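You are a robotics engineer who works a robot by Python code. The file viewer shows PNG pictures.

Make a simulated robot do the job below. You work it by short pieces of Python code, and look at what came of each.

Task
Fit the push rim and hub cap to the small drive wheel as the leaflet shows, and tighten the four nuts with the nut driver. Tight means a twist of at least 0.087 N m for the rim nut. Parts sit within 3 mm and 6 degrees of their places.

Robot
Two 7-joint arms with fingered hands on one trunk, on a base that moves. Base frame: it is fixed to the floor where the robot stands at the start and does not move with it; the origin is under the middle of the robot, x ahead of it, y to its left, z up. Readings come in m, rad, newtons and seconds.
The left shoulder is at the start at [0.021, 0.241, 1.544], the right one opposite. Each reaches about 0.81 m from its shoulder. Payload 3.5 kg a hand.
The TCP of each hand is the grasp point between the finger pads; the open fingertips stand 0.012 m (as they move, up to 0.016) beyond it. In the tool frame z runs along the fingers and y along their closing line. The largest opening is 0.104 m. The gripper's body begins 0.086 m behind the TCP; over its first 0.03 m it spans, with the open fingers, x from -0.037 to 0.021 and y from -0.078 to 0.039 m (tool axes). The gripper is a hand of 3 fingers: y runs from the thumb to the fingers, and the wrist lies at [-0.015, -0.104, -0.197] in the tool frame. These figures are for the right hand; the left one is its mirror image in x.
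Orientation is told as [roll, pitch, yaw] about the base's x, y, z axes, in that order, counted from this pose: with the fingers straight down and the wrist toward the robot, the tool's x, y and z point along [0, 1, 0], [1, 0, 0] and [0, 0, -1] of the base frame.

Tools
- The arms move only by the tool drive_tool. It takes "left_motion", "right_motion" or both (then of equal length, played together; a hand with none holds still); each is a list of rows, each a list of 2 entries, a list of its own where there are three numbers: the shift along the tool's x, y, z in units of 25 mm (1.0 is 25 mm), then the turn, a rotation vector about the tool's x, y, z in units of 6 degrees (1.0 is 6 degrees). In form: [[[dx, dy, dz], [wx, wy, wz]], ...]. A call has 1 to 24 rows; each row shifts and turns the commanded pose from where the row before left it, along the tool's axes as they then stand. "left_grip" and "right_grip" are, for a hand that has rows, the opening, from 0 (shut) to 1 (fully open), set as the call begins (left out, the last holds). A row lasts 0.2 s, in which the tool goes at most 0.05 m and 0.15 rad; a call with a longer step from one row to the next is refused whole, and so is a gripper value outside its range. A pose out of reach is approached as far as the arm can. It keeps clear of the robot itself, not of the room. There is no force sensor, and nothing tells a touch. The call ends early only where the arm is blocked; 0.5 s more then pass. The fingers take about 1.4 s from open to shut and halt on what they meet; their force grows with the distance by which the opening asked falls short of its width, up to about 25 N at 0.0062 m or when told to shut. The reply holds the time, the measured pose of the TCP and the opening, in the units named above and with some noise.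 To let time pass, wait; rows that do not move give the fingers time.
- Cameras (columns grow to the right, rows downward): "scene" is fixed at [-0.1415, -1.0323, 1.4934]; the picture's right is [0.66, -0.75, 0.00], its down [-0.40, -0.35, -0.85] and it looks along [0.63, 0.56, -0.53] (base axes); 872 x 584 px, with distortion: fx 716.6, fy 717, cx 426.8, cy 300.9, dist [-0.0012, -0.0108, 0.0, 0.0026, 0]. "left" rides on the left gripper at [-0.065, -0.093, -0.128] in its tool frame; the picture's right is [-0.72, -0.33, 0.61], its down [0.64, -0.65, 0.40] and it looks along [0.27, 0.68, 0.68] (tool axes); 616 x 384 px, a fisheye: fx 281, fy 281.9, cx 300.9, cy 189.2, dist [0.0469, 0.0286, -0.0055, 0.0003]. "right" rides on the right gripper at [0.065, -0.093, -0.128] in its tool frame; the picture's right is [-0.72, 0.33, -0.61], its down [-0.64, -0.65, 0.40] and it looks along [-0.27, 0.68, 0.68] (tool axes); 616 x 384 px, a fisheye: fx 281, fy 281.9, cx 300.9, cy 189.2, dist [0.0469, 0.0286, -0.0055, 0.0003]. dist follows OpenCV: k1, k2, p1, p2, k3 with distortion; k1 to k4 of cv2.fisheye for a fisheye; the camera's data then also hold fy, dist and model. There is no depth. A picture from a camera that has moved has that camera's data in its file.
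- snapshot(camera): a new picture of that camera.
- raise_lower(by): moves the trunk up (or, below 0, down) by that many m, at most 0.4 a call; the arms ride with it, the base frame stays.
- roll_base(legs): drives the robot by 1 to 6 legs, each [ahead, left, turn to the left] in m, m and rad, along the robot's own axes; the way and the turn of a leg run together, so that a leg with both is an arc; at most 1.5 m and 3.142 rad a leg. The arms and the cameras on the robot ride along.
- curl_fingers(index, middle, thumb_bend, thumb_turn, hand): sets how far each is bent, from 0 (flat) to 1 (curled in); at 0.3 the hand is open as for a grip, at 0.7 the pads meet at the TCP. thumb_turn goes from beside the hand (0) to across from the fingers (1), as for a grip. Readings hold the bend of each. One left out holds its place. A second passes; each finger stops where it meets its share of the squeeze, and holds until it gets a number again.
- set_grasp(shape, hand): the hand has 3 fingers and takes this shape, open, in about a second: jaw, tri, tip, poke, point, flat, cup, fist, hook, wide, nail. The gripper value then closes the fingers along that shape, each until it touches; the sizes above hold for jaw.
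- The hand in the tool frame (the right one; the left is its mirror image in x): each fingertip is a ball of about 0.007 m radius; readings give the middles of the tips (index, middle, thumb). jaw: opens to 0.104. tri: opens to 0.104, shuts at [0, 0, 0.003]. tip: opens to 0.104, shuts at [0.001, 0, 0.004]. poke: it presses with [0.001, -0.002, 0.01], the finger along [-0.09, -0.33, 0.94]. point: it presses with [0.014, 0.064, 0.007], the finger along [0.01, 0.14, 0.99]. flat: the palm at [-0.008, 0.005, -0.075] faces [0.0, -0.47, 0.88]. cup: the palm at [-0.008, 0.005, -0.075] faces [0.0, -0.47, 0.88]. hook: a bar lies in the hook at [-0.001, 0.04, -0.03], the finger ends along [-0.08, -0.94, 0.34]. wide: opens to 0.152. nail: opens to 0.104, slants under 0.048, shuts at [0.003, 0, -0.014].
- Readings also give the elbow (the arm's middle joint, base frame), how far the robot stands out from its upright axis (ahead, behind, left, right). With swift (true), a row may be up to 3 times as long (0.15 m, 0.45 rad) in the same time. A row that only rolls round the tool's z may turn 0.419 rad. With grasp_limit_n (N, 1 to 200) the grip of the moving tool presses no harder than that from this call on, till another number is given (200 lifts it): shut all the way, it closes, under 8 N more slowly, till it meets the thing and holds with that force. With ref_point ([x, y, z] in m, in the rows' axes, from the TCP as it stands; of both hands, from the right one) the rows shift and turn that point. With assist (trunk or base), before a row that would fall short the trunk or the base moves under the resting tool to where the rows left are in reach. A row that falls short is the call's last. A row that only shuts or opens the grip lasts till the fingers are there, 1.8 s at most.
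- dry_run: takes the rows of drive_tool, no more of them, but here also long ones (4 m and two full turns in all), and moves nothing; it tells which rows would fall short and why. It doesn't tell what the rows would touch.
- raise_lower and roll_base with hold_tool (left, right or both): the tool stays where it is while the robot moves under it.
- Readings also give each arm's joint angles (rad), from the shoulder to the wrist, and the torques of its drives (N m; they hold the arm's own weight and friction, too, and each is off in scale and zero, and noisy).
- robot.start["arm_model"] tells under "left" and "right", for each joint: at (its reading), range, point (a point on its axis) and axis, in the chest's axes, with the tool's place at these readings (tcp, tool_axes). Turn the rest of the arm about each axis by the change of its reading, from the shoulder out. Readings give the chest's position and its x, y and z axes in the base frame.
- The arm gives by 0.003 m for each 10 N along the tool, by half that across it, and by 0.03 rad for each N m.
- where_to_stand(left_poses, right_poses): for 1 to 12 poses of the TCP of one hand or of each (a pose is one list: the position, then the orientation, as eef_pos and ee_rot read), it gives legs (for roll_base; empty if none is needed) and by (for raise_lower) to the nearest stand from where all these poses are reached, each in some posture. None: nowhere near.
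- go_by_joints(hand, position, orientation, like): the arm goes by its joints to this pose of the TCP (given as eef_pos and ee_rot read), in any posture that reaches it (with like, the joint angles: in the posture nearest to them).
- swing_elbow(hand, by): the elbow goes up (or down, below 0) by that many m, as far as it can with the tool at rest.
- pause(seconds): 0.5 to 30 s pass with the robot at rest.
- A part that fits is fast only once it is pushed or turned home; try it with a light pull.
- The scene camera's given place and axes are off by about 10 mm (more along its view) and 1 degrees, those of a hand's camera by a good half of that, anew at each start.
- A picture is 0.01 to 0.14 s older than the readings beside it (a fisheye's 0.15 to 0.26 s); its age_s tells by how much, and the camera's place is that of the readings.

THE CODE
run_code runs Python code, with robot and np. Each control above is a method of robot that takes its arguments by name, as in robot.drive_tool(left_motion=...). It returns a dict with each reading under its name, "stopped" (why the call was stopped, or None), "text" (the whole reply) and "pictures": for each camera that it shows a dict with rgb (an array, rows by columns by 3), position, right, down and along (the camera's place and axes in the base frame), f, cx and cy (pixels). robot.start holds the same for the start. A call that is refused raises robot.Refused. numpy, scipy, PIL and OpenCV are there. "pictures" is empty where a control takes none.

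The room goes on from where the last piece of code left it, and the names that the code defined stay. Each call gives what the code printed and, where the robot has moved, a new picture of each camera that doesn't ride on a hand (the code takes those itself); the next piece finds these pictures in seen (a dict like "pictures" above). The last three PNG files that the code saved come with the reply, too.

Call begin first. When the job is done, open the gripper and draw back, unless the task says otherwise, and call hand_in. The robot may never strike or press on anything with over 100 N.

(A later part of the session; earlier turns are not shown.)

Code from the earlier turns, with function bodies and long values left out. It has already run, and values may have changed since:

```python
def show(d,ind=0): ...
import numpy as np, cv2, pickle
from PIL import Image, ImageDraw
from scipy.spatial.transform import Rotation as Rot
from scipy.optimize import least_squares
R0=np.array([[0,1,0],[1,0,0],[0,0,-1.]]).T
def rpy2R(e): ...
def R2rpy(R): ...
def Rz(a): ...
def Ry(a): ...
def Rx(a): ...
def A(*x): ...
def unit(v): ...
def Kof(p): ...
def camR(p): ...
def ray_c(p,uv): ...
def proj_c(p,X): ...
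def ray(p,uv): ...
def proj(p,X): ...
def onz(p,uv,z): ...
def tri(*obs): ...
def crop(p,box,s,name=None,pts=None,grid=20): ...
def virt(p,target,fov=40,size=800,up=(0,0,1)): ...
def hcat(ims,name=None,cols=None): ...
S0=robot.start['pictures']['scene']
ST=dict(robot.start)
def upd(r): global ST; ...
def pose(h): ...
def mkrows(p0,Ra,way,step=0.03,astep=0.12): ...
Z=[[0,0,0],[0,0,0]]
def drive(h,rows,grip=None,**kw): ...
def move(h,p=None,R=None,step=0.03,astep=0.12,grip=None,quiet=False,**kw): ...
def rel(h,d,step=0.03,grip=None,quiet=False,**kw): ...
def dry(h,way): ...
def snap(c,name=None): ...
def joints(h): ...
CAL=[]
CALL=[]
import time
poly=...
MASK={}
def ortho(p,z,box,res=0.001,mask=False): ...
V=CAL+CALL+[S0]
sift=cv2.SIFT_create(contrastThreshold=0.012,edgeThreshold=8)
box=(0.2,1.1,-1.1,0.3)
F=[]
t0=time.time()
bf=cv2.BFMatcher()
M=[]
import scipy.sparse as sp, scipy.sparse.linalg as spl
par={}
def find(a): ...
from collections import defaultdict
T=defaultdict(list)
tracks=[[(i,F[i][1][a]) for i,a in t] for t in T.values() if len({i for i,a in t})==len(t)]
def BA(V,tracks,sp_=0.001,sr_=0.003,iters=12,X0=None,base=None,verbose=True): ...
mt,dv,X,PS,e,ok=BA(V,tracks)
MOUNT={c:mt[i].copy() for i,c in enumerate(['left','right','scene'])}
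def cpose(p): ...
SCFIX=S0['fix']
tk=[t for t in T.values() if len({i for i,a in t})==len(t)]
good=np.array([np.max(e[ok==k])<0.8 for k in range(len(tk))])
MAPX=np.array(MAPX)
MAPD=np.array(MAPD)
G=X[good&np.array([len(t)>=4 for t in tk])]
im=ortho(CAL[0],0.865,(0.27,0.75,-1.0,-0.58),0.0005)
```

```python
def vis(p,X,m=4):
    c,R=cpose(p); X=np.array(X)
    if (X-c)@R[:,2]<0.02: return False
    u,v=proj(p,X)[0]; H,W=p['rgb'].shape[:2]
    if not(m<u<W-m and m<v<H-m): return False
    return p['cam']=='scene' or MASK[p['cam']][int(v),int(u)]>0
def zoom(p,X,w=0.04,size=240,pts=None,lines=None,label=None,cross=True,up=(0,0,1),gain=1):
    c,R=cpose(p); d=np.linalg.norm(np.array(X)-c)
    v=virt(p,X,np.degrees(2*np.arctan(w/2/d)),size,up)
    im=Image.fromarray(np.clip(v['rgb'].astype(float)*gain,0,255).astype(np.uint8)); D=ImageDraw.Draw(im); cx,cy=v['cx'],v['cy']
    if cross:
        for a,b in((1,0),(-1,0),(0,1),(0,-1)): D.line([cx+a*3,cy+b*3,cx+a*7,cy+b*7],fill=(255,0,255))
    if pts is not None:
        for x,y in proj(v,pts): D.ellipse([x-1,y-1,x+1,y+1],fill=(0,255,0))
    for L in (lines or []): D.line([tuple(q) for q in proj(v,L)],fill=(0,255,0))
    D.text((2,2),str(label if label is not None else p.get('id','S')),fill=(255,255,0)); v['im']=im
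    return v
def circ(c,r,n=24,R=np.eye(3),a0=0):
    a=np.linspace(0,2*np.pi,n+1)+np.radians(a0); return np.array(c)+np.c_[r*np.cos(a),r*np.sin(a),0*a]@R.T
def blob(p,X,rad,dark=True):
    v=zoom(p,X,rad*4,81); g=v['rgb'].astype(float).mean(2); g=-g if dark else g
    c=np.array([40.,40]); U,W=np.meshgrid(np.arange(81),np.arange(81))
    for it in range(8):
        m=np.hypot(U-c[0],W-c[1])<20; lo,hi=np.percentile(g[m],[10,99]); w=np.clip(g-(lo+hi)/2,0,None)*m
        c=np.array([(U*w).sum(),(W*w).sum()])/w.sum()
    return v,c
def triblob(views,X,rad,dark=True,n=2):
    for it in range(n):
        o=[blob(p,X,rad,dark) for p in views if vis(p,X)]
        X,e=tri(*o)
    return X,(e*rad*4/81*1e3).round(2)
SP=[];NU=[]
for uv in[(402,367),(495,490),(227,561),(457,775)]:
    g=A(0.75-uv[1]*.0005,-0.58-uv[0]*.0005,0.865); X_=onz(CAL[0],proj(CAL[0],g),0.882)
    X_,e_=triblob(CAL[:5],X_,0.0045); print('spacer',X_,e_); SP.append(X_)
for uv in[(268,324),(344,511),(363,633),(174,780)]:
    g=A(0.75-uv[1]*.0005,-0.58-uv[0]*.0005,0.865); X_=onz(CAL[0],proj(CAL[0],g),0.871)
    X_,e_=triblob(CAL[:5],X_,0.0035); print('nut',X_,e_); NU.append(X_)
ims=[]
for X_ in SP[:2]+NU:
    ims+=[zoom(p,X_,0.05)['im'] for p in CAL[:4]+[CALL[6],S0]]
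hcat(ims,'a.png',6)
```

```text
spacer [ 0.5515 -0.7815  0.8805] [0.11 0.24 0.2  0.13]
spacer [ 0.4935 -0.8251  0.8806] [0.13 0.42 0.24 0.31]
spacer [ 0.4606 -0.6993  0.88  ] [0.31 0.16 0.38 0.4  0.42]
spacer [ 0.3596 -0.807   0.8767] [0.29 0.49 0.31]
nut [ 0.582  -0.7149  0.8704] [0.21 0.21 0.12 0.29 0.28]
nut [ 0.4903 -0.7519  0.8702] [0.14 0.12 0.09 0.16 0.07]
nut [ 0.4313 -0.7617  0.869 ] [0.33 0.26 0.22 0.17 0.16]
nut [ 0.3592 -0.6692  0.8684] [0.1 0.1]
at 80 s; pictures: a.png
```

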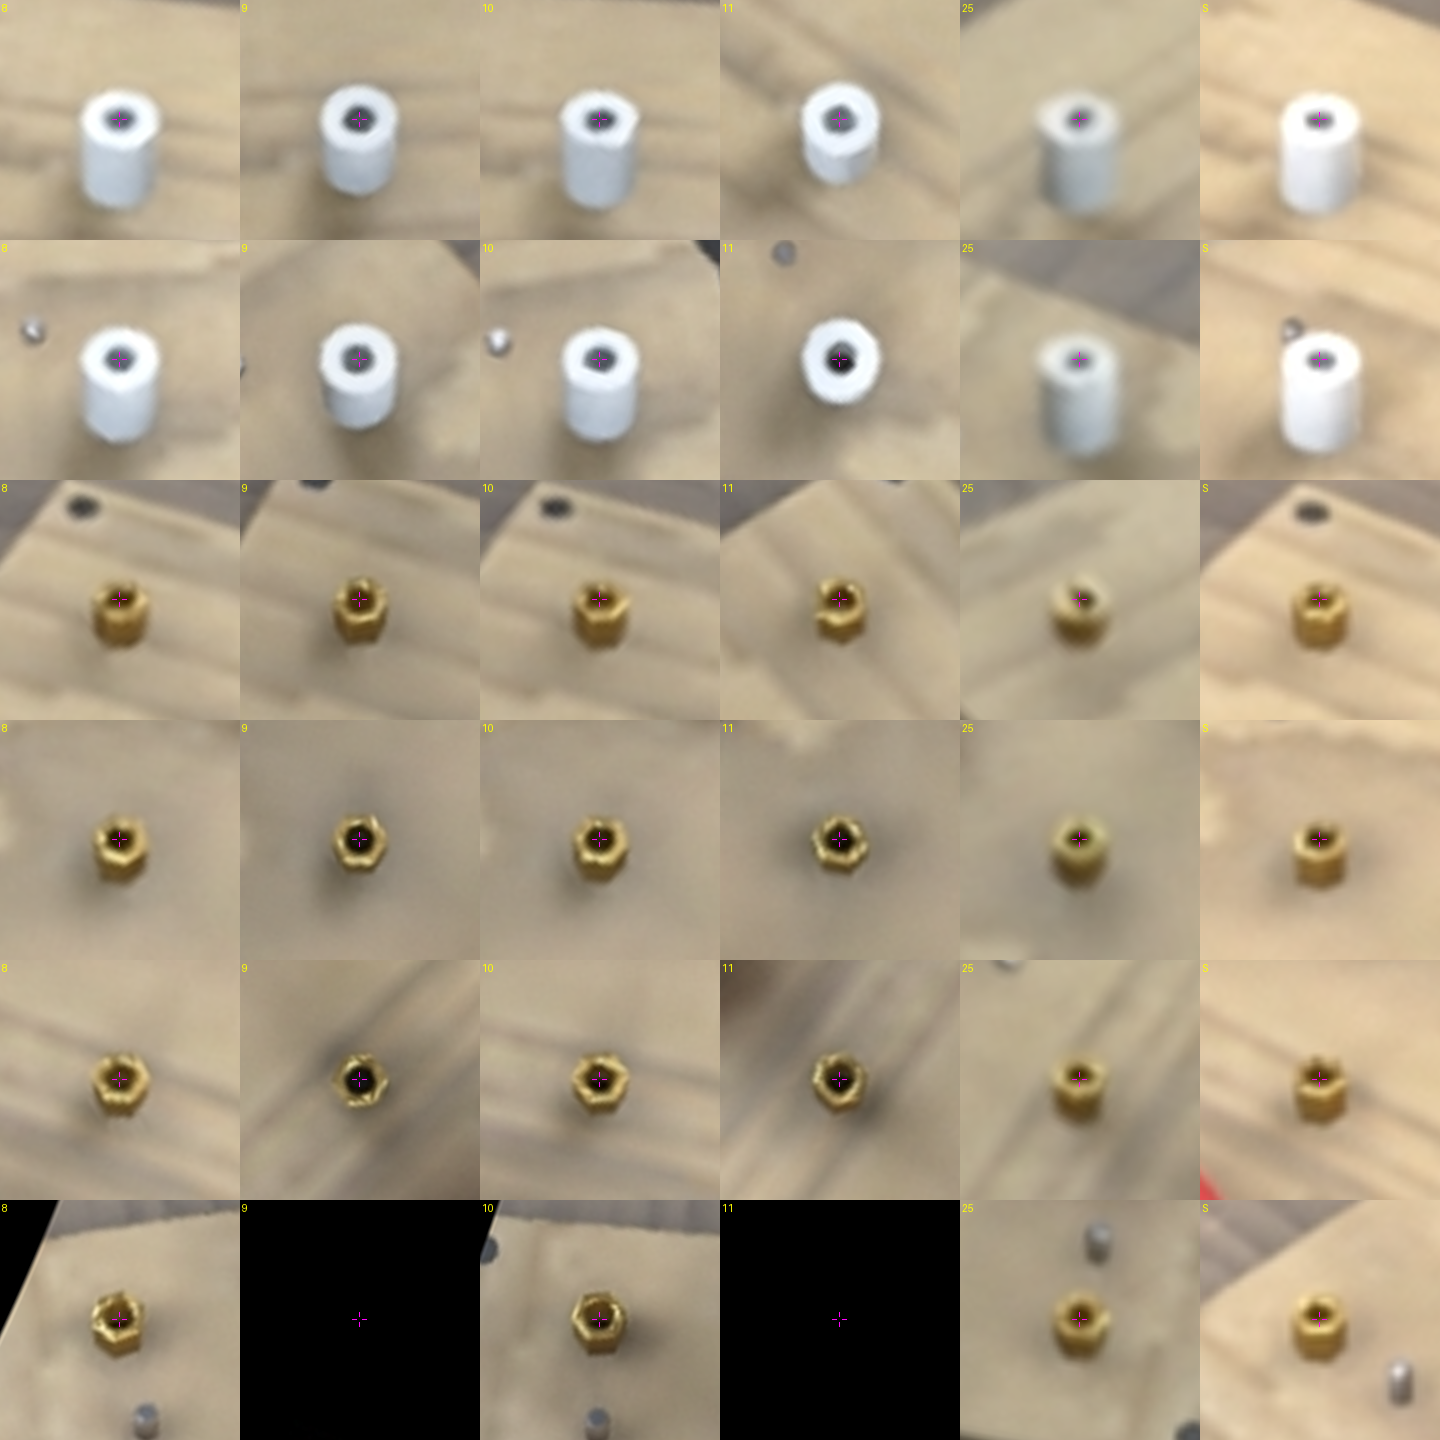

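```python
SP=[np.r_[s[:2],.8806] for s in SP]
SP[3]=np.r_[triblob([CAL[0],CAL[2],CAL[3],S0,CALL[6]],SP[3],.0045)[0][:2],.8806]; print(SP[3])
tips=[(434,238),(529,289),(415,342),(325,279)]
g=[(237,172),(551,232),(503,550),(181,493)]
TIP=[]
for a,b in zip(tips,g):
    X_,e_=tri((S0,a),(CAL[7],proj(CAL[7],A(.85-b[1]*.0007,-.15-b[0]*.0007,.93))[0])); print(X_,e_); TIP.append(X_)
ims=[]
for X_ in TIP:
    vs=[p for p in V if vis(p,X_) and vis(p,X_-A(0,0,.03))]; vs.sort(key=lambda p:np.linalg.norm(cpose(p)[0]-X_)/p['f'])
    vs=(vs+vs)[:7]
    ims+=[zoom(p,X_-A(0,0,.012),0.05,pts=[X_,X_-A(0,0,.01),X_-A(0,0,.02),X_-A(0,0,.03)],cross=False)['im'] for p in vs]
hcat(ims,'a.png',7)
```

```text
[ 0.3599 -0.8069  0.8806]
[ 0.7277 -0.3169  0.9324] [0.4 0.5]
[ 0.6938 -0.5384  0.927 ] [1.3 1.6]
[ 0.4652 -0.5014  0.9332] [0.5 0.9]
[ 0.5034 -0.2789  0.9344] [0.3 0.5]
at 80 s; pictures: a.png
```

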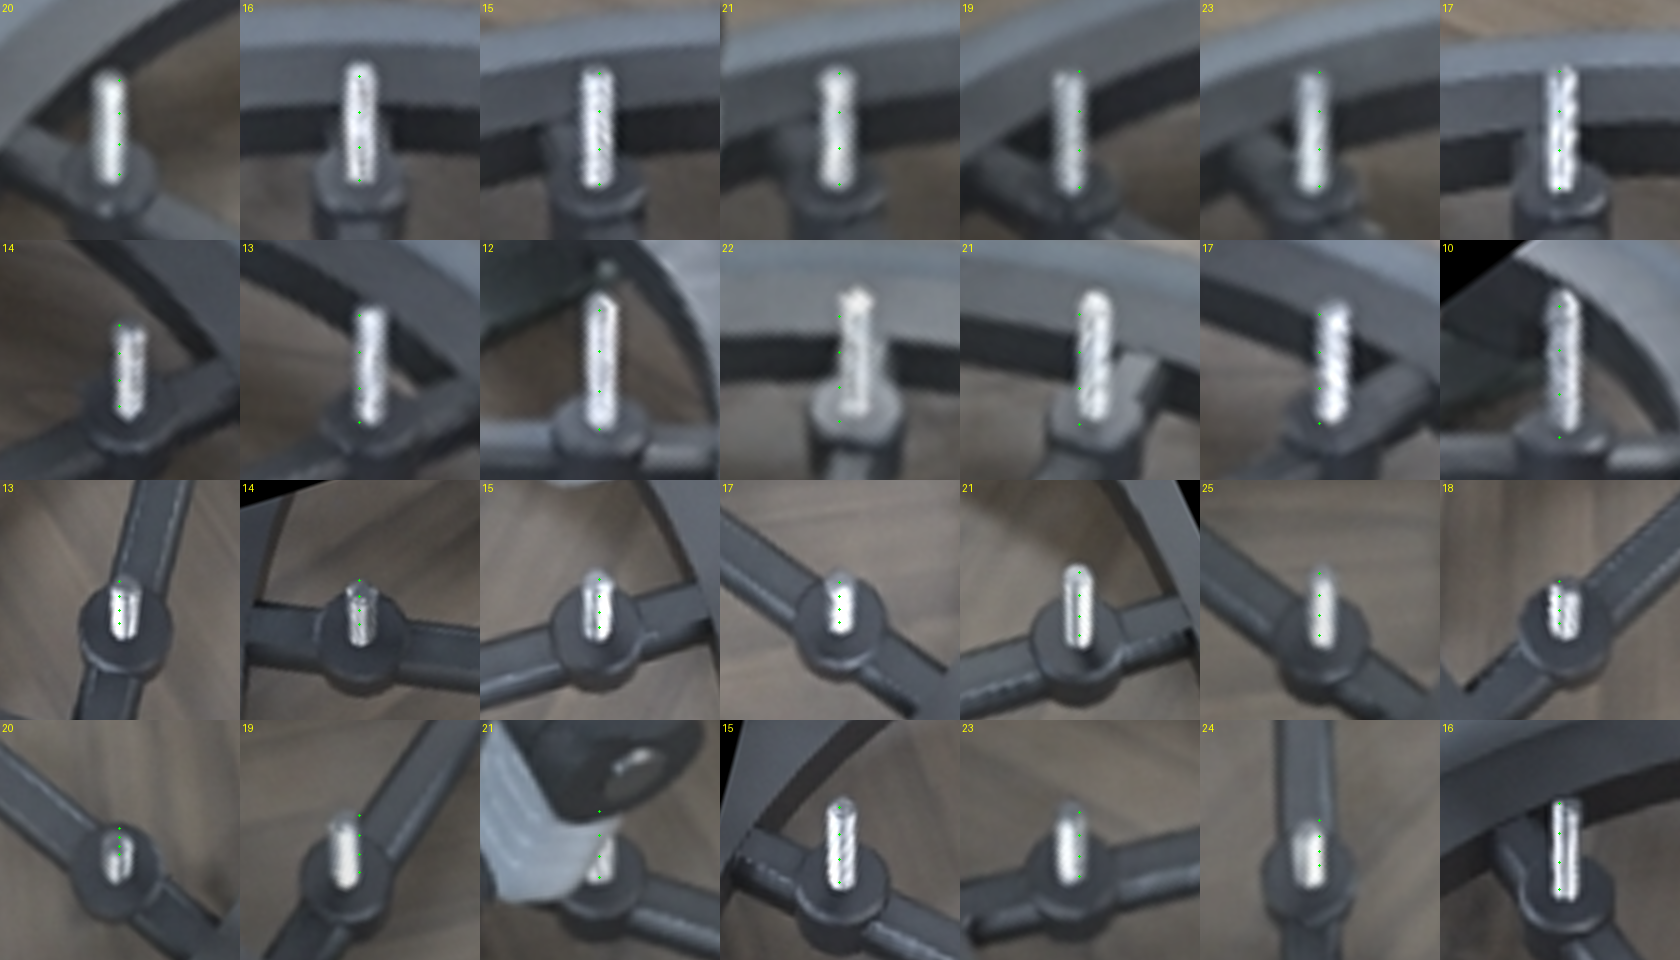

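```python
def studfit(views,X,zmid=0.917,verbose=True):
    X=np.array(X,float)
    for it in range(3):
        Am=[];b=[]
        for p in views:
            Q=np.r_[X[:2],zmid]
            if not(vis(p,Q+A(0,0,.015)) and vis(p,Q-A(0,0,.012))): continue
            v=zoom(p,Q,0.02,101); g=v['rgb'].astype(float).mean(2)
            h=int(max(3,35*np.hypot(*v['along'][:2]))); pr=g[50-h:50+h+1].mean(0)
            w=np.clip((pr-np.percentile(pr,40))/(pr.max()-np.percentile(pr,40)),0.3,0.55)-0.3
            u=(w*np.arange(101)).sum()/w.sum(); off=(u-50)*0.02/101
            Am.append(v['right'][:2]); b.append(off)
        Am=np.array(Am);b=np.array(b)
        d=least_squares(lambda x:Am@x-b,[0,0],loss='soft_l1',f_scale=2e-4).x; X[:2]+=d
    if verbose: print(X,((Am@d-b)*1e3).round(1))
    return X
TIP=[studfit(V,t) for t in TIP]
TIP=np.array(TIP); C=TIP.mean(0); print('centre',C); 
for t in TIP: print(np.linalg.norm((t-C)[:2]),np.degrees(np.arctan2(t[1]-C[1],t[0]-C[0])))
ims=[]
for X_ in TIP:
    X_[2]=0.933
    vs=[p for p in V if vis(p,X_) and vis(p,X_-A(0,0,.03))]; vs.sort(key=lambda p:np.linalg.norm(cpose(p)[0]-X_)/p['f'])
    vs=(vs+vs)[:5]
    ims+=[zoom(p,X_-A(0,0,.015),0.05,330,lines=[circ(X_,.003),circ(X_-A(0,0,.033),.003),circ(X_-A(0,0,.033),.009)],cross=False)['im'] for p in vs]
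hcat(ims,'a.png',5)
```

```text
[ 0.7305 -0.3156  0.9324] [ 0.3  0.6 -0.2  0.   0.  -0.3  0.1  0.4 -0.4 -0.5]
[ 0.6912 -0.5409  0.927 ] [-0.5  0.1  0.2  0.   0.1  0.1 -0.9  0.4 -0.5 -0.3]
[ 0.4657 -0.5023  0.9332] [ 0.1  0.   0.1  0.2  0.2 -0.3 -0.1 -0.4 -0.  -0.  -0.3]
[ 0.5045 -0.2763  0.9344] [-0.5  0.1 -0.5  0.  -0.2  2.3  0.2 -0.1 -0.6]
centre [ 0.598  -0.4088  0.9317]
0.16196803221354444 35.103852313740134
0.16169073580991872 -54.786787272604236
0.16198446214446202 -144.72773093086167
0.16216684657141386 125.20733396777634
at 80 s; pictures: a.png
```

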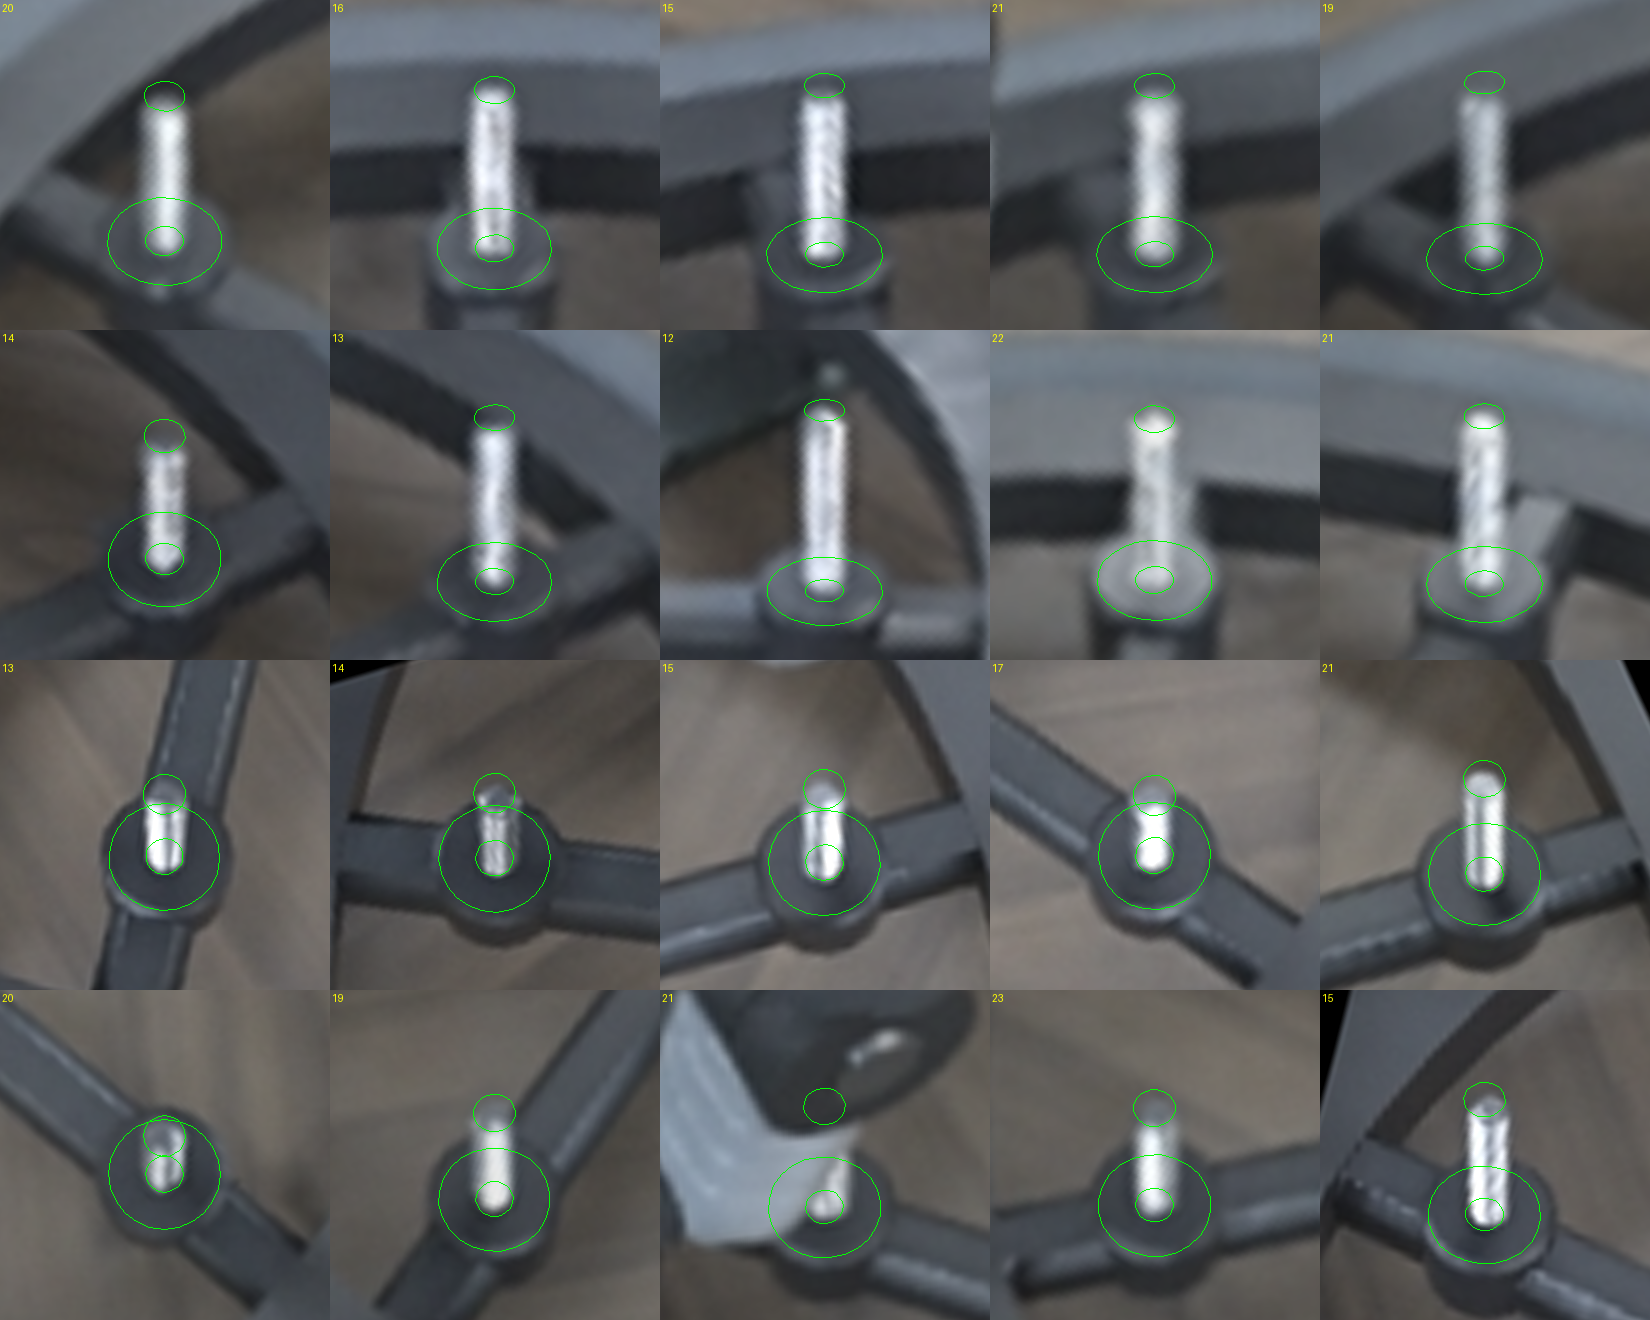

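```python
WC=A(0.598,-0.4088); WA=35.2
STUD=[np.r_[WC+0.162*A(np.cos(np.radians(a)),np.sin(np.radians(a))),0.932] for a in (WA,WA-90,WA-180,WA+90)]
print(np.array(STUD))
from scipy.spatial import cKDTree
def feats(p,rad=0.32):
    c,R=cpose(p); q=c[:2]+unit(R[:2,2])*0.12
    bx=(max(0.2,q[0]-rad),min(1.1,q[0]+rad),max(-1.1,q[1]-rad),min(.3,q[1]+rad)) if p['cam']!='scene' else (0.2,1.1,-1.1,0.3)
    im,mk,m=ortho(p,0.865,bx,0.001,True)
    k,d=sift.detectAndCompute(cv2.cvtColor(im,cv2.COLOR_RGB2GRAY),cv2.erode(mk,np.ones((9,9),np.uint8)))
    if d is None: return np.zeros((0,2)),None
    ok=[i for i,x in enumerate(k) if x.size<14]; pt=np.array([k[i].pt for i in ok],np.float32); d=d[ok]
    uv=np.c_[cv2.remap(m[...,0].copy(),pt[:,:1]-.25,pt[:,1:]-.25,cv2.INTER_LINEAR),cv2.remap(m[...,1].copy(),pt[:,:1]-.25,pt[:,1:]-.25,cv2.INTER_LINEAR)]
    return uv,d
def localize(p,verbose=True):
    p.pop('fix',None); c,R=cpose(p); uv,d=feats(p)
    if d is None: return p
    q=proj(p,MAPX); tr=cKDTree(q); P=[];U=[]
    for i,l in enumerate(tr.query_ball_point(uv,5)):
        if l:
            dd=np.linalg.norm(MAPD[l]-d[i],axis=1); j=dd.argmin()
            if dd[j]<230: P.append(MAPX[l[j]]);U.append(uv[i])
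    if len(P)<5:
        if verbose: print('loc: few',len(P))
        return p
    P=np.array(P);U=np.array(U); x=np.zeros(6); pw=A(1e3,1e3,1e3,500,500,500)
    def rs(x): return proj_c(p,(P-c-x[:3])@(Rot.from_rotvec(x[3:]).as_matrix()@R))-U
    for sc in(3,1.5,.8,.5,.5,.5):
        r=rs(x); w=np.sqrt(1/(1+(np.linalg.norm(r,axis=1)/sc)**2)**2)[:,None]/.4
        J=np.array([((rs(x+np.eye(6)[k]*1e-6)-r)/1e-6*w).ravel() for k in range(6)]).T
        H=J.T@J+np.diag(pw**2); x=x-np.linalg.solve(H,J.T@(r*w).ravel()+pw**2*x)
    e=np.linalg.norm(rs(x),axis=1)
    p['fix']=(c+x[:3],Rot.from_rotvec(x[3:]).as_matrix()@R); p['nin']=int((e<.8).sum())
    if verbose: print('loc',p['cam'],p['id'],'n',p['nin'],'/',len(e),'med',np.median(e).round(2),'dx',(x*1e3).round(1),'sd',(np.sqrt(np.diag(np.linalg.inv(H)))[:3]*1e3).round(2))
    return p
# tool<->camera (mean of nominal mounts from readings)
TC={}
for h,L in(('right',CAL),('left',CALL)):
    ts=[];Rs=[]
    for p in L:
        t=np.array(p['st'][h+'_eef_pos']);Rt=rpy2R(p['st'][h+'_ee_rot']); ts.append(Rt.T@(np.array(p['position'])-t)); Rs.append(Rt.T@camR(p))
    t=np.mean(ts,0);R=Rot.from_matrix(Rs).mean().as_matrix(); print(h,t,np.std(ts,0))
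    t=A(0.065 if h=='right' else -0.065,-0.093,-0.128)
    m=MOUNT[h]; TC[h]=(t+R@m[:3],R@Rot.from_rotvec(m[3:]).as_matrix())
def toolof(p):
    c,R=cpose(p); t,Rc=TC[p['cam']]; Rt=R@Rc.T; return c-Rt@t,Rt
def look(h,loc=True,wait=True):
    p=snap(h)
    if h=='scene': p['fix']=SCFIX
    elif loc: localize(p)
    return p
def tips(p):
    t,R=toolof(p); return t+np.array(p['st'][p['cam']+'_fingertips'])@R.T
def grip(h,g,n=1,**kw):
    r=drive(h,[Z]*n,g,**kw); print(h,'gap',ST[h+'_finger_gap'],'tips',ST[h+'_fingertips'],'bend',ST[h+'_bend']); return r
move('right',(0.46,-0.80,0.96),R0)
ims=[]
for g in(0.6,0.35,0.15,0.0):
    grip('right',g,2); p=look('right'); t,R=toolof(p); print(t,pose('right')[0])
    ims.append(zoom(p,t,0.09,400,pts=tips(p))['im'])
upd(robot.set_grasp(shape='tip',hand='right'))
for g in(0.6,0.35,0.15,0.0):
    grip('right',g,2); p=look('right',False); t,R=toolof(p)
    ims.append(zoom(p,t,0.09,400,pts=tips(p))['im'])
upd(robot.set_grasp(shape='tri',hand='right'))
for g in(0.6,0.35,0.15,0.0):
    grip('right',g,2); p=look('right',False); t,R=toolof(p)
    ims.append(zoom(p,t,0.09,400,pts=tips(p))['im'])
upd(robot.set_grasp(shape='nail',hand='right'))
for g in(0.35,0.2,0.1,0.0):
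    grip('right',g,2); p=look('right',False); t,R=toolof(p)
    ims.append(zoom(p,t,0.09,400,pts=tips(p))['im'])
hcat(ims,'a.png',4)
```

```text
[[ 0.7304 -0.3154  0.932 ]
 [ 0.6914 -0.5412  0.932 ]
 [ 0.4656 -0.5022  0.932 ]
 [ 0.5046 -0.2764  0.932 ]]
right [ 0.0656 -0.0929 -0.1284] [0.0009 0.0011 0.0008]
left [-0.064  -0.0915 -0.128 ] [0.0011 0.0009 0.0009]
right at [ 0.4604 -0.802   0.9613] err mm [ 0.4 -2.   1.3] deg [-0.11 -0.06  0.17] gap 0.1036
right gap 0.0619 tips [[0.0055, 0.038, 0.0042], [-0.011, 0.0375, 0.0044], [0.0001, -0.0384, 0.0029]] bend [0.46, 0.46, 0.46, 1.0]
loc right 28 n 106 / 117 med 0.25 dx [ 0.1  1.5  0.6  0.8 -0.2 -0.8] sd [0.17 0.3  0.23]
[ 0.4594 -0.8008  0.9604] [ 0.4601 -0.8018  0.9612]
right gap 0.0353 tips [[0.0059, 0.0253, 0.0045], [-0.0104, 0.0241, 0.0035], [-0.0009, -0.024, 0.0032]] bend [0.56, 0.57, 0.56, 1.0]
loc right 29 n 99 / 118 med 0.27 dx [ 0.2  1.3  0.6  1.3  0.1 -0.7] sd [0.17 0.32 0.25]
[ 0.4595 -0.8009  0.9604] [ 0.4601 -0.8018  0.9613]
right gap 0.0156 tips [[0.0063, 0.0153, 0.0041], [-0.0113, 0.0154, 0.004], [-0.0006, -0.0165, 0.0028]] bend [0.64, 0.64, 0.64, 1.0]
loc right 30 n 92 / 110 med 0.32 dx [ 0.1  1.4  0.6  1.3 -0.3 -1. ] sd [0.17 0.35 0.26]
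[ 0.4595 -0.8008  0.9604] [ 0.4601 -0.8018  0.9612]
right gap 0.0002 tips [[0.0044, 0.0025, 0.0042], [-0.011, 0.0005, 0.0015], [-0.002, -0.0043, 0.0013]] bend [0.71, 0.72, 0.71, 1.0]
loc right 31 n 104 / 114 med 0.28 dx [ 0.2  1.2  0.6  1.7  0.  -0.6] sd [0.17 0.32 0.24]
[ 0.4595 -0.8009  0.9604] [ 0.4601 -0.8018  0.9613]
right gap 0.0609 tips [[0.0008, 0.0376, 0.0035], [-0.0084, -0.0043, -0.0462], [0.0001, -0.039, 0.003]] bend [0.46, 0.93, 0.46, 1.0]
right gap 0.0347 tips [[-0.0003, 0.0236, 0.0033], [-0.0084, -0.0043, -0.0462], [-0.0012, -0.0263, 0.0034]] bend [0.56, 0.93, 0.57, 1.0]
right gap 0.0146 tips [[-0.001, 0.0148, 0.0041], [-0.0084, -0.0043, -0.0462], [-0.0002, -0.0155, 0.0028]] bend [0.64, 0.93, 0.64, 1.0]
right gap 0.0 tips [[0.0035, 0.0025, 0.0038], [-0.0087, -0.004, -0.0505], [-0.0007, -0.0065, 0.0036]] bend [0.7, 0.95, 0.7, 1.0]
right gap 0.0617 tips [[0.0081, 0.0395, 0.004], [-0.0082, 0.0381, 0.0035], [-0.0002, -0.0381, 0.0025]] bend [0.46, 0.46, 0.47, 0.99]
right gap 0.0353 tips [[0.0095, 0.024, 0.0038], [-0.0093, 0.0258, 0.0036], [-0.0005, -0.0247, 0.0041]] bend [0.56, 0.57, 0.56, 1.0]
right gap 0.0154 tips [[0.0086, 0.0137, 0.0042], [-0.0086, 0.0148, 0.0029], [-0.0004, -0.0137, 0.0019]] bend [0.65, 0.65, 0.64, 1.0]
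right gap 0.0 tips [[0.0075, 0.0021, 0.0037], [-0.0076, 0.001, 0.0023], [0.0001, -0.0023, 0.0023]] bend [0.71, 0.72, 0.71, 1.0]
right gap 0.037 tips [[0.0017, 0.025, -0.0142], [-0.0097, -0.0039, -0.0475], [0.0005, -0.0264, -0.0151]] bend [0.67, 0.93, 0.45, 1.0]
right gap 0.0202 tips [[0.003, 0.0166, -0.0138], [-0.0097, -0.0039, -0.0475], [0.002, -0.0176, -0.0157]] bend [0.72, 0.93, 0.5, 1.0]
right gap 0.0103 tips [[0.003, 0.0124, -0.0136], [-0.0097, -0.0039, -0.0475], [0.0025, -0.0129, -0.015]] bend [0.74, 0.93, 0.5, 1.0]
right gap 0.0 tips [[0.0054, 0.0031, -0.0138], [-0.0086, -0.0041, -0.0508], [0.0021, -0.006, -0.0145]] bend [0.77, 0.95, 0.51, 1.0]
at 107 s; pictures: scene, a.png
```

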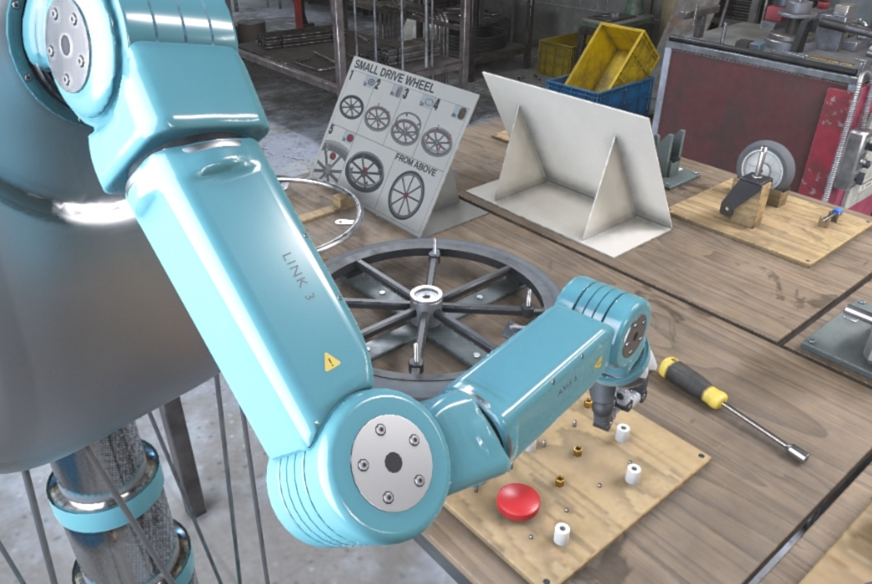

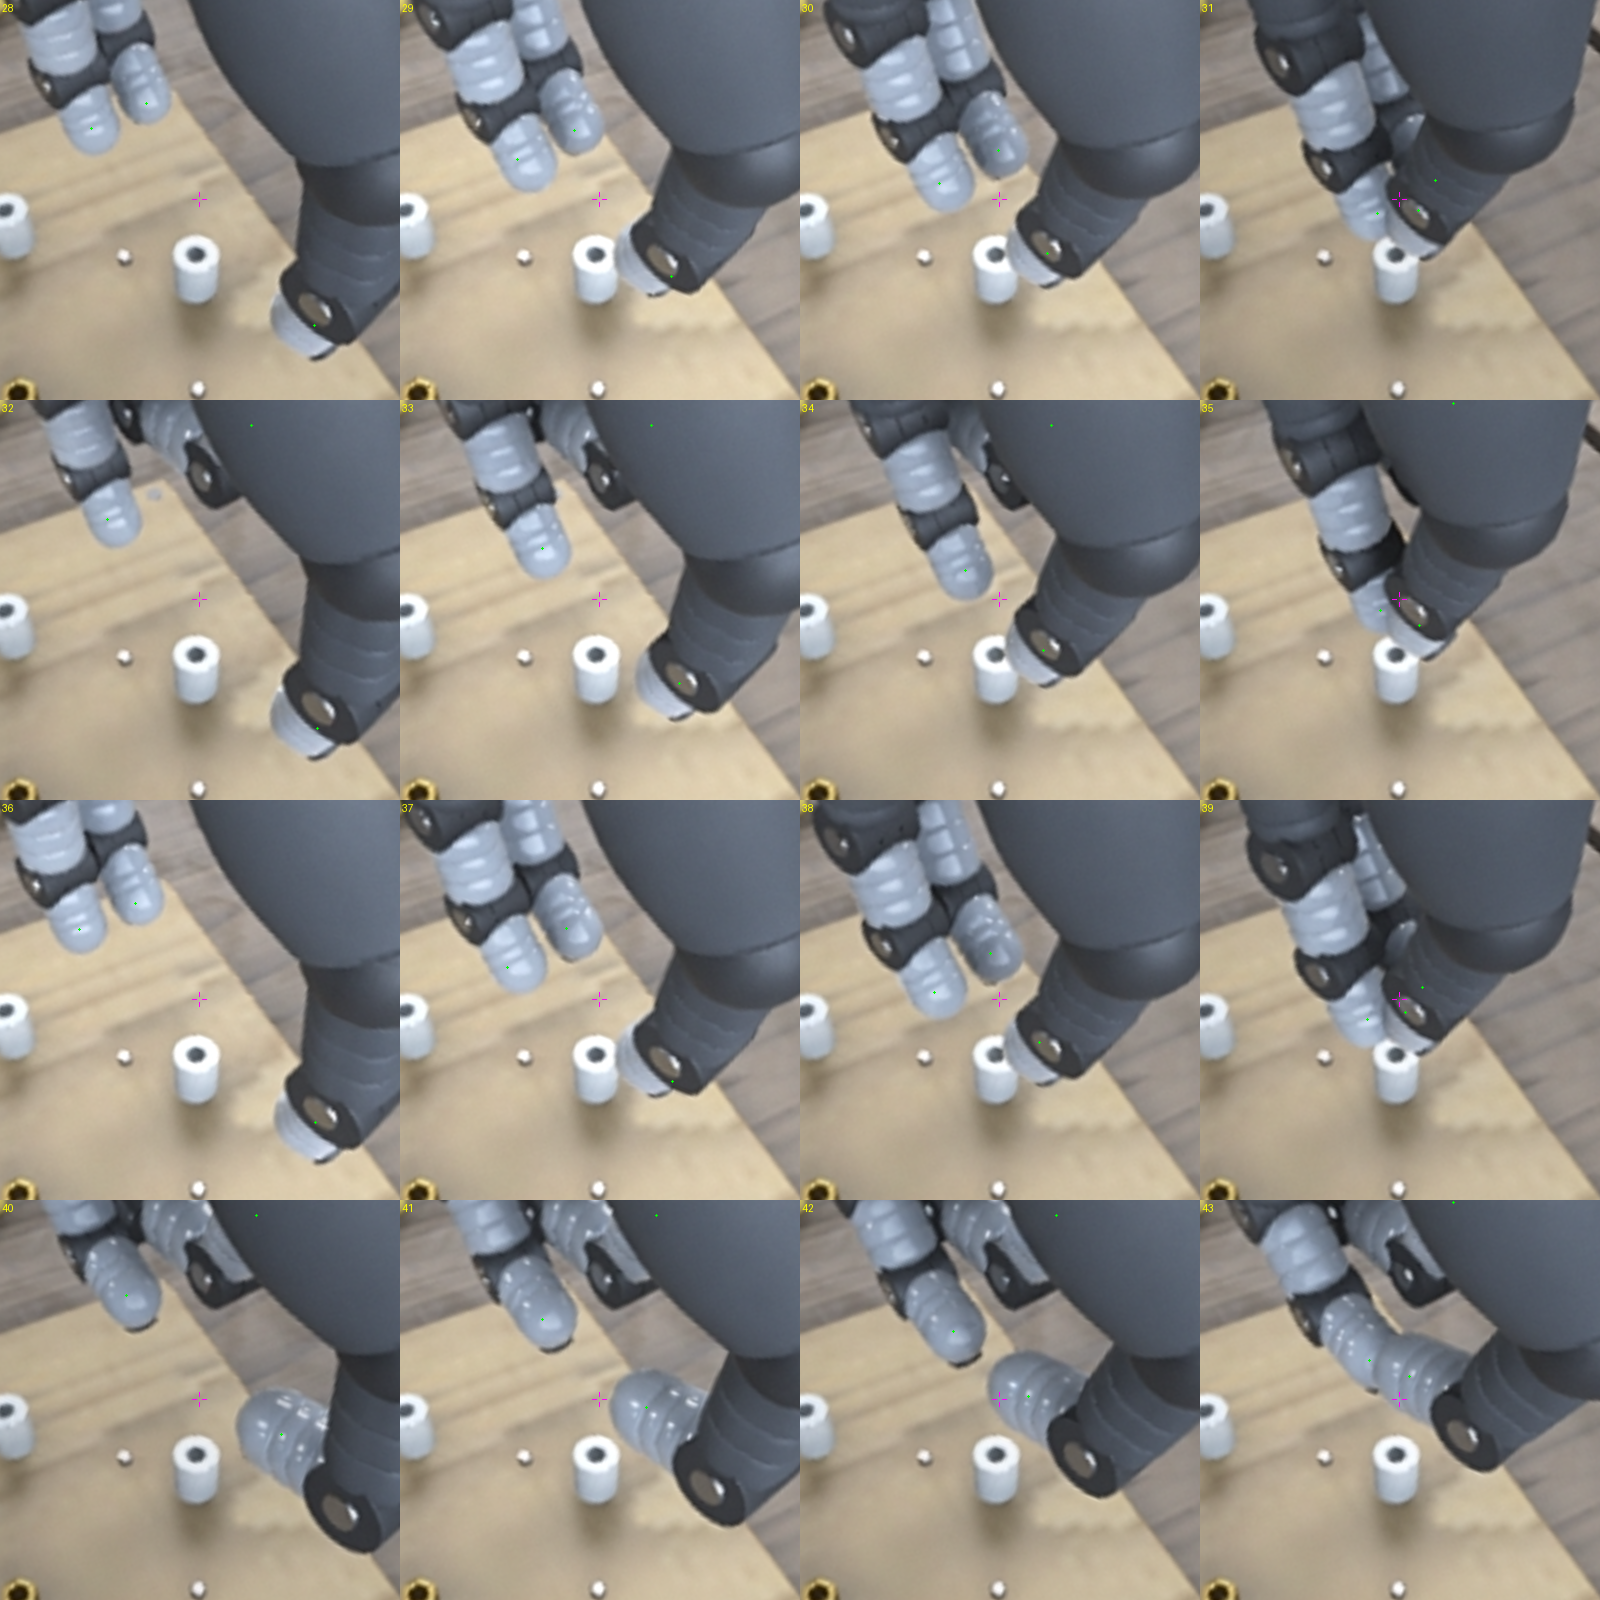

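```python
s=look('scene')
for uv in[(240,350),(237,365),(268,583),(217,378),(238,583)]:
    c,d=ray(s,uv); d=d[0]; print(uv,[ (c+d*(yy-c[1])/d[1]).round(3) for yy in(-0.355,-0.45)])
print('edge',onz(s,[(240,355),(350,470),(460,580)],0.854))
upd(robot.set_grasp(shape='tri',hand='right'))
for k in range(4):
    for yw in(0,30):
        print(k,yw,end=' '); dry('right',[(STUD[k]+A(0,0,.01),Rz(yw)@R0)])
def servo(h,p,R,tol=0.0004,n=3,step=0.02,verbose=True,**kw):
    """vision-corrected move; returns last picture"""
    for i in range(n+1):
        q=look(h,False); localize(q,False); t,Rt=toolof(q)
        er=np.array(p)-t; ea=np.linalg.norm(Rot.from_matrix(R@Rt.T).as_rotvec())
        if (np.linalg.norm(er)<tol and ea<0.005) or i==n: break
        r=drive(h,mkrows(t,Rt,[(p,R)],step),**kw)
        if r.get('stopped'): q=look(h); break
    if verbose: print('servo',h,'it',i,'n',q.get('nin'),'at',t,'err',(er*1e3).round(1),'ang',np.degrees(ea).round(2),'read',pose(h)[0])
    return q
R=Rz(10)@R0
G=SP[0]-R@A(0,0.0013,0); 
move('right',G+A(0,0,.03),R,grip=0.36)
q=servo('right',G+A(0,0,.02),R)
zoom(q,SP[0],0.1,600,lines=[circ(SP[0],.008),circ(SP[0]-A(0,0,.02),.008)],pts=tips(q))['im'].save('a.png')
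```

```text
(240, 350) [array([ 0.282, -0.355,  0.952]), array([ 0.223, -0.45 ,  1.029])]
(237, 365) [array([ 0.274, -0.355,  0.932]), array([ 0.216, -0.45 ,  1.012])]
(268, 583) [array([ 0.26 , -0.355,  0.496]), array([ 0.204, -0.45 ,  0.635])]
(217, 378) [array([ 0.241, -0.355,  0.93 ]), array([ 0.188, -0.45 ,  1.009])]
(238, 583) [array([ 0.208, -0.355,  0.548]), array([ 0.16, -0.45,  0.68])]
edge [[ 0.3497 -0.2435  0.854 ]
 [ 0.2884 -0.5476  0.854 ]
 [ 0.2511 -0.7514  0.854 ]]
0 0 right hand would fall short: row 6 (row 6: the arm is stretched; short by 0.085 m and 0.0 rad; the last pose is in reach with the trunk moved by -0.15 m; with assist the robot looks for a place from which the rows are in reach)
right fingertips at the last pose, as now bent (base frame): [[0.788, -0.309, 0.941], [0.788, -0.325, 0.94], [0.673, -0.316, 0.942]]
0 30 right hand would fall short: row 6 (row 6: the arm is stretched; short by 0.087 m and 0.07 rad; the last pose is in reach with the trunk moved by -0.25 m; with assist the robot looks for a place from which the rows are in reach)
right fingertips at the last pose, as now bent (base frame): [[0.777, -0.281, 0.941], [0.786, -0.295, 0.94], [0.68, -0.346, 0.942]]
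1 0 every row is in reach
right fingertips at the last pose, as now bent (base frame): [[0.75, -0.534, 0.941], [0.751, -0.551, 0.94], [0.633, -0.542, 0.942]]
1 30 every row is in reach
right fingertips at the last pose, as now bent (base frame): [[0.738, -0.506, 0.941], [0.747, -0.52, 0.94], [0.64, -0.571, 0.942]]
2 0 every row is in reach
right fingertips at the last pose, as now bent (base frame): [[0.524, -0.495, 0.94], [0.525, -0.512, 0.939], [0.407, -0.503, 0.942]]
2 30 every row is in reach
right fingertips at the last pose, as now bent (base frame): [[0.512, -0.467, 0.94], [0.521, -0.481, 0.939], [0.415, -0.532, 0.942]]
3 0 every row is in reach
right fingertips at the last pose, as now bent (base frame): [[0.563, -0.269, 0.941], [0.564, -0.286, 0.94], [0.446, -0.277, 0.943]]
3 30 every row is in reach
right fingertips at the last pose, as now bent (base frame): [[0.552, -0.241, 0.941], [0.561, -0.256, 0.94], [0.454, -0.307, 0.943]]
right at [ 0.5489 -0.7825  0.9116] err mm [-1.3 -0.8  1. ] deg [-0.04 -0.12 -0.32] gap 0.038
servo right it 3 n 61 at [ 0.5503 -0.7817  0.8999] err [-0.1 -0.1  0.7] ang 0.43 read [ 0.5506 -0.7819  0.9005]
at 112 s; pictures: scene, a.png
```

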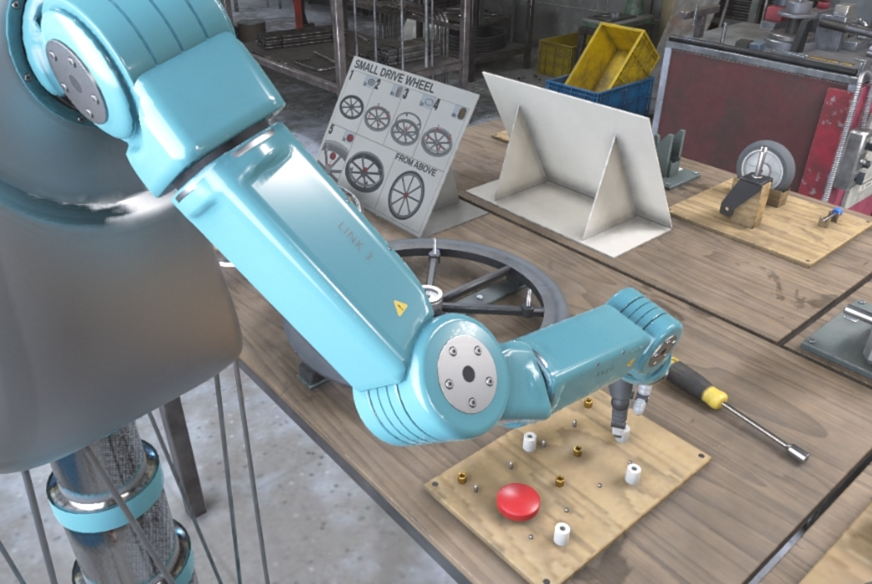

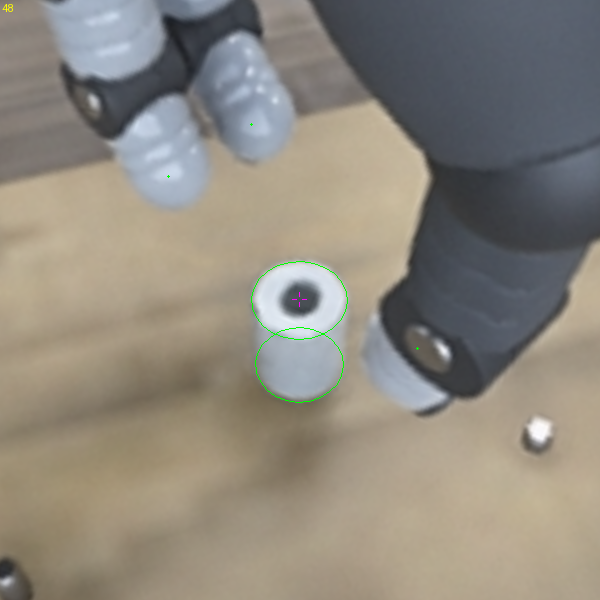

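```python
G[2]=0.877
q0=servo('right',G,R,n=2,step=0.01)
grip('right',0,1,grasp_limit_n=7); grip('right',0,2)
q1=look('right')
rel('right',(0,0,0.025),step=0.008)
q2=look('right')
t1,R1=toolof(q1); t2,R2=toolof(q2)
inh=R1.T@(SP[0]-t1); print('in hand',inh)
X2=t2+R2@inh
hcat([zoom(q,X_,0.05,500,lines=[circ(X_,.008),circ(X_-A(0,0,.02),.008)],pts=tips(q))['im'] for q,X_ in((q0,SP[0]),(q1,SP[0]),(q2,X2))],'a.png')
```

```text
servo right it 2 n 58 at [ 0.5509 -0.7819  0.8777] err [-0.7  0.1 -0.7] ang 0.09 read [ 0.5501 -0.783   0.8771]
right gap 0.0073 tips [[0.0078, 0.01, 0.0045], [-0.0088, 0.0111, 0.0046], [0.0008, -0.0134, 0.0026]] bend [0.67, 0.66, 0.66, 1.0]
right gap 0.0063 tips [[0.0085, 0.0108, 0.0042], [-0.0098, 0.0126, 0.0044], [-0.0013, -0.0123, 0.0034]] bend [0.67, 0.66, 0.67, 1.0]
loc right 52 n 72 / 87 med 0.38 dx [-1.3 -0.1 -0.   0.   0.8 -0.8] sd [0.14 0.24 0.23]
right at [ 0.5509 -0.7807  0.9009] moved mm [ 0.7  2.5 23.6] gap 0.0075
loc right 53 n 71 / 83 med 0.37 dx [-1.9  0.9 -1.4  2.5 -0.2  0.3] sd [0.16 0.25 0.25]
in hand [-0.0002  0.0008 -0.0035]
at 117 s; pictures: scene, a.png
```

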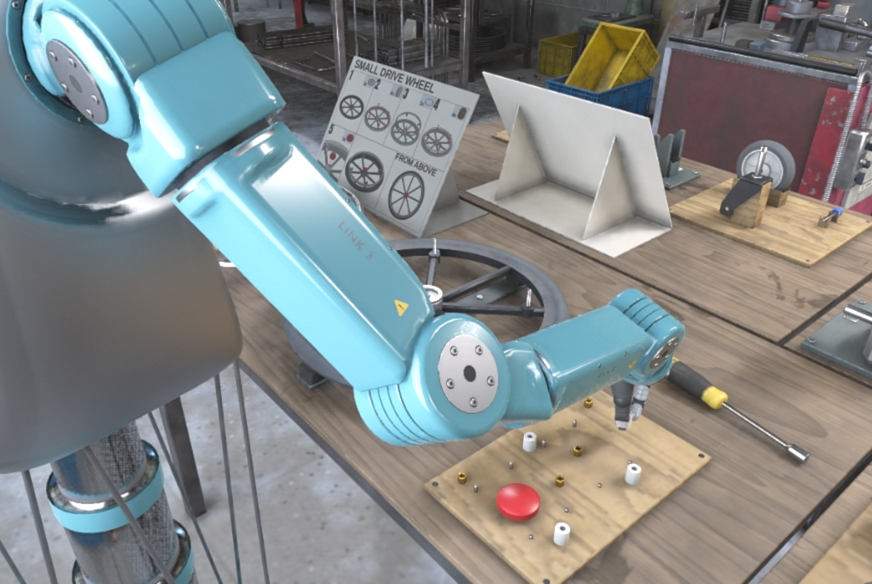

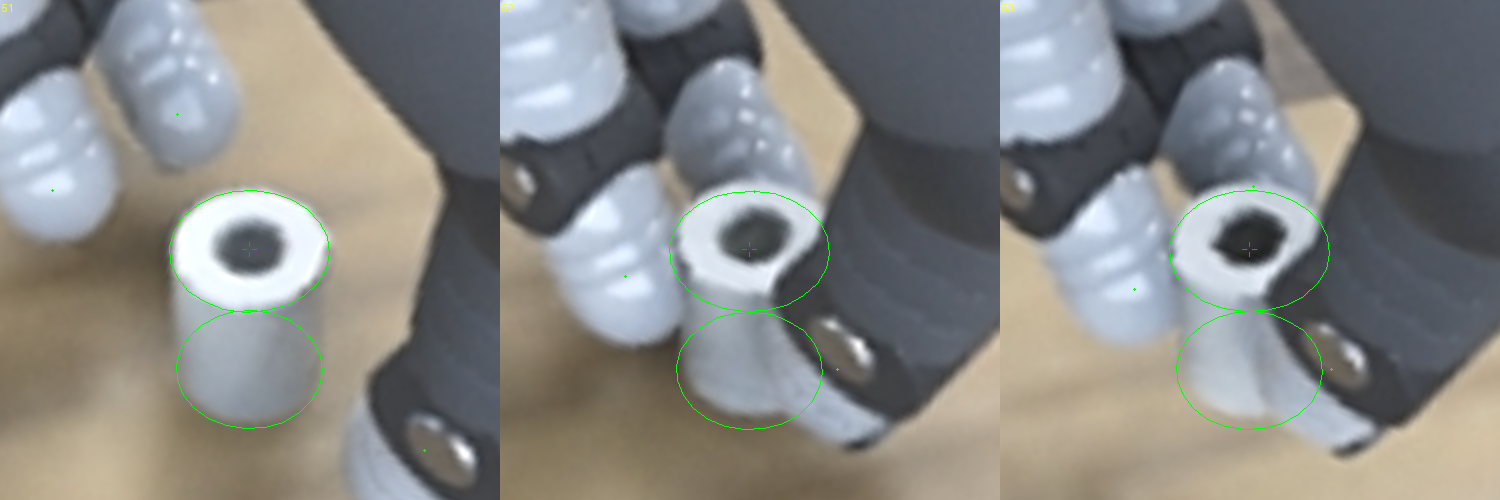

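```python
AM=robot.start['arm_model']
def fk(h,q,all=False):
    m=AM[h]; R=np.eye(3); t=np.zeros(3); pts=[];axs=[]
    for i in range(7):
        a=np.array(m['axis'][i]); a=a/np.linalg.norm(a); p=np.array(m['point'][i])
        pts.append(R@p+t); axs.append(R@a)
        Ri=Rot.from_rotvec(a*(q[i]-m['at'][i])).as_matrix()
        t=t+R@(p-Ri@p); R=R@Ri
    P=R@np.array(m['tcp'])+t; Rt=R@np.array(m['tool_axes']).T
    return (P,Rt,np.array(pts),np.array(axs)) if all else (P,Rt)
def chest(): return np.array(ST['chest position']),np.array(ST['chest axes']).T
def ik(h,p,R,q0=None,ch=None,n=60,margin=0.05):
    c,Rc=ch or chest(); p=Rc.T@(np.array(p)-c); R=Rc.T@R
    q=np.array(ST[h+'_joint angles'] if q0 is None else q0,float); rg=np.array(AM[h]['range'])+[margin,-margin]
    for i in range(n):
        P,Rt,pts,ax=fk(h,q,True); e=np.r_[p-P,0.3*Rot.from_matrix(R@Rt.T).as_rotvec()]
        if np.linalg.norm(e)<2e-4: break
        J=np.vstack([np.cross(ax,P-pts).T,0.3*ax.T])
        for k in range(2):
            dq=J.T@np.linalg.solve(J@J.T+2e-4*np.eye(6),e)
            bl=((q<=rg[:,0]+1e-6)&(dq<0))|((q>=rg[:,1]-1e-6)&(dq>0)); J[:,bl]=0
        dq*=min(1,0.3/np.abs(dq).max()); q=np.clip(q+dq,rg[:,0],rg[:,1])
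    return q,np.linalg.norm(e),c+pts@Rc.T
P,Rt=fk('right',ST['right_joint angles']); c,Rc=chest(); print(c+Rc@P,pose('right')[0])
def obs_pose(h,target,yaw,pitch,dist,uv=None,roll=0):
    R=Rz(yaw)@Ry(pitch)@Rx(roll)@R0; t,Rc=TC[h]
    uv=uv or ((520,200) if h=='left' else (90,200))
    d=R@Rc@ray_c(CAL[0],uv)[0]; cam=np.array(target)-d*dist
    return cam-R@t,R,cam
move('right',pose('right')[0]+A(0,0,.08))
RR=Rz(0)@R0
move('right',STUD[2]+A(0,0,0.045),RR)
Pl,Rl,cam=obs_pose('left',STUD[2]+A(0,0,.015),-55,-35,0.17); print(Pl,cam,ik('left',Pl,Rl))
r=dry('left',[(Pl+A(0,0.1,0.05),Rl),(Pl,Rl)])
```

```text
[ 0.5515 -0.7816  0.9009] [ 0.5509 -0.7807  0.9009]
right at [ 0.5531 -0.7821  0.982 ] err mm [ 2.2 -1.4  1.1] deg [-0.11 -0.02 -0.  ] gap 0.0076
right at [ 0.4662 -0.501   0.9779] err mm [0.6 1.2 0.9] deg [ 0.29 -0.   -0.34] gap 0.0076
[ 0.5713 -0.4613  0.9996] [ 0.4332 -0.3728  1.0524] (array([ 0.7677,  0.2154, -1.3223,  1.214 ,  0.4238, -0.0799,  0.3825]), np.float64(1.648480730013565e-05), array([[ 0.098 , -0.1834,  1.4032],
       [ 0.098 , -0.1164,  1.4032],
       [ 0.1579, -0.097 ,  1.3381],
       [ 0.3068, -0.079 ,  1.1869],
       [ 0.3689, -0.1361,  1.1463],
       [ 0.4697, -0.2899,  1.1013],
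       [ 0.4996, -0.3327,  1.0843]]))
every row is in reach
left fingertips at the last pose, as now bent (base frame): [[0.592, -0.505, 1.029], [0.606, -0.497, 1.028], [0.541, -0.422, 0.963]]
at 120 s; pictures: scene
```

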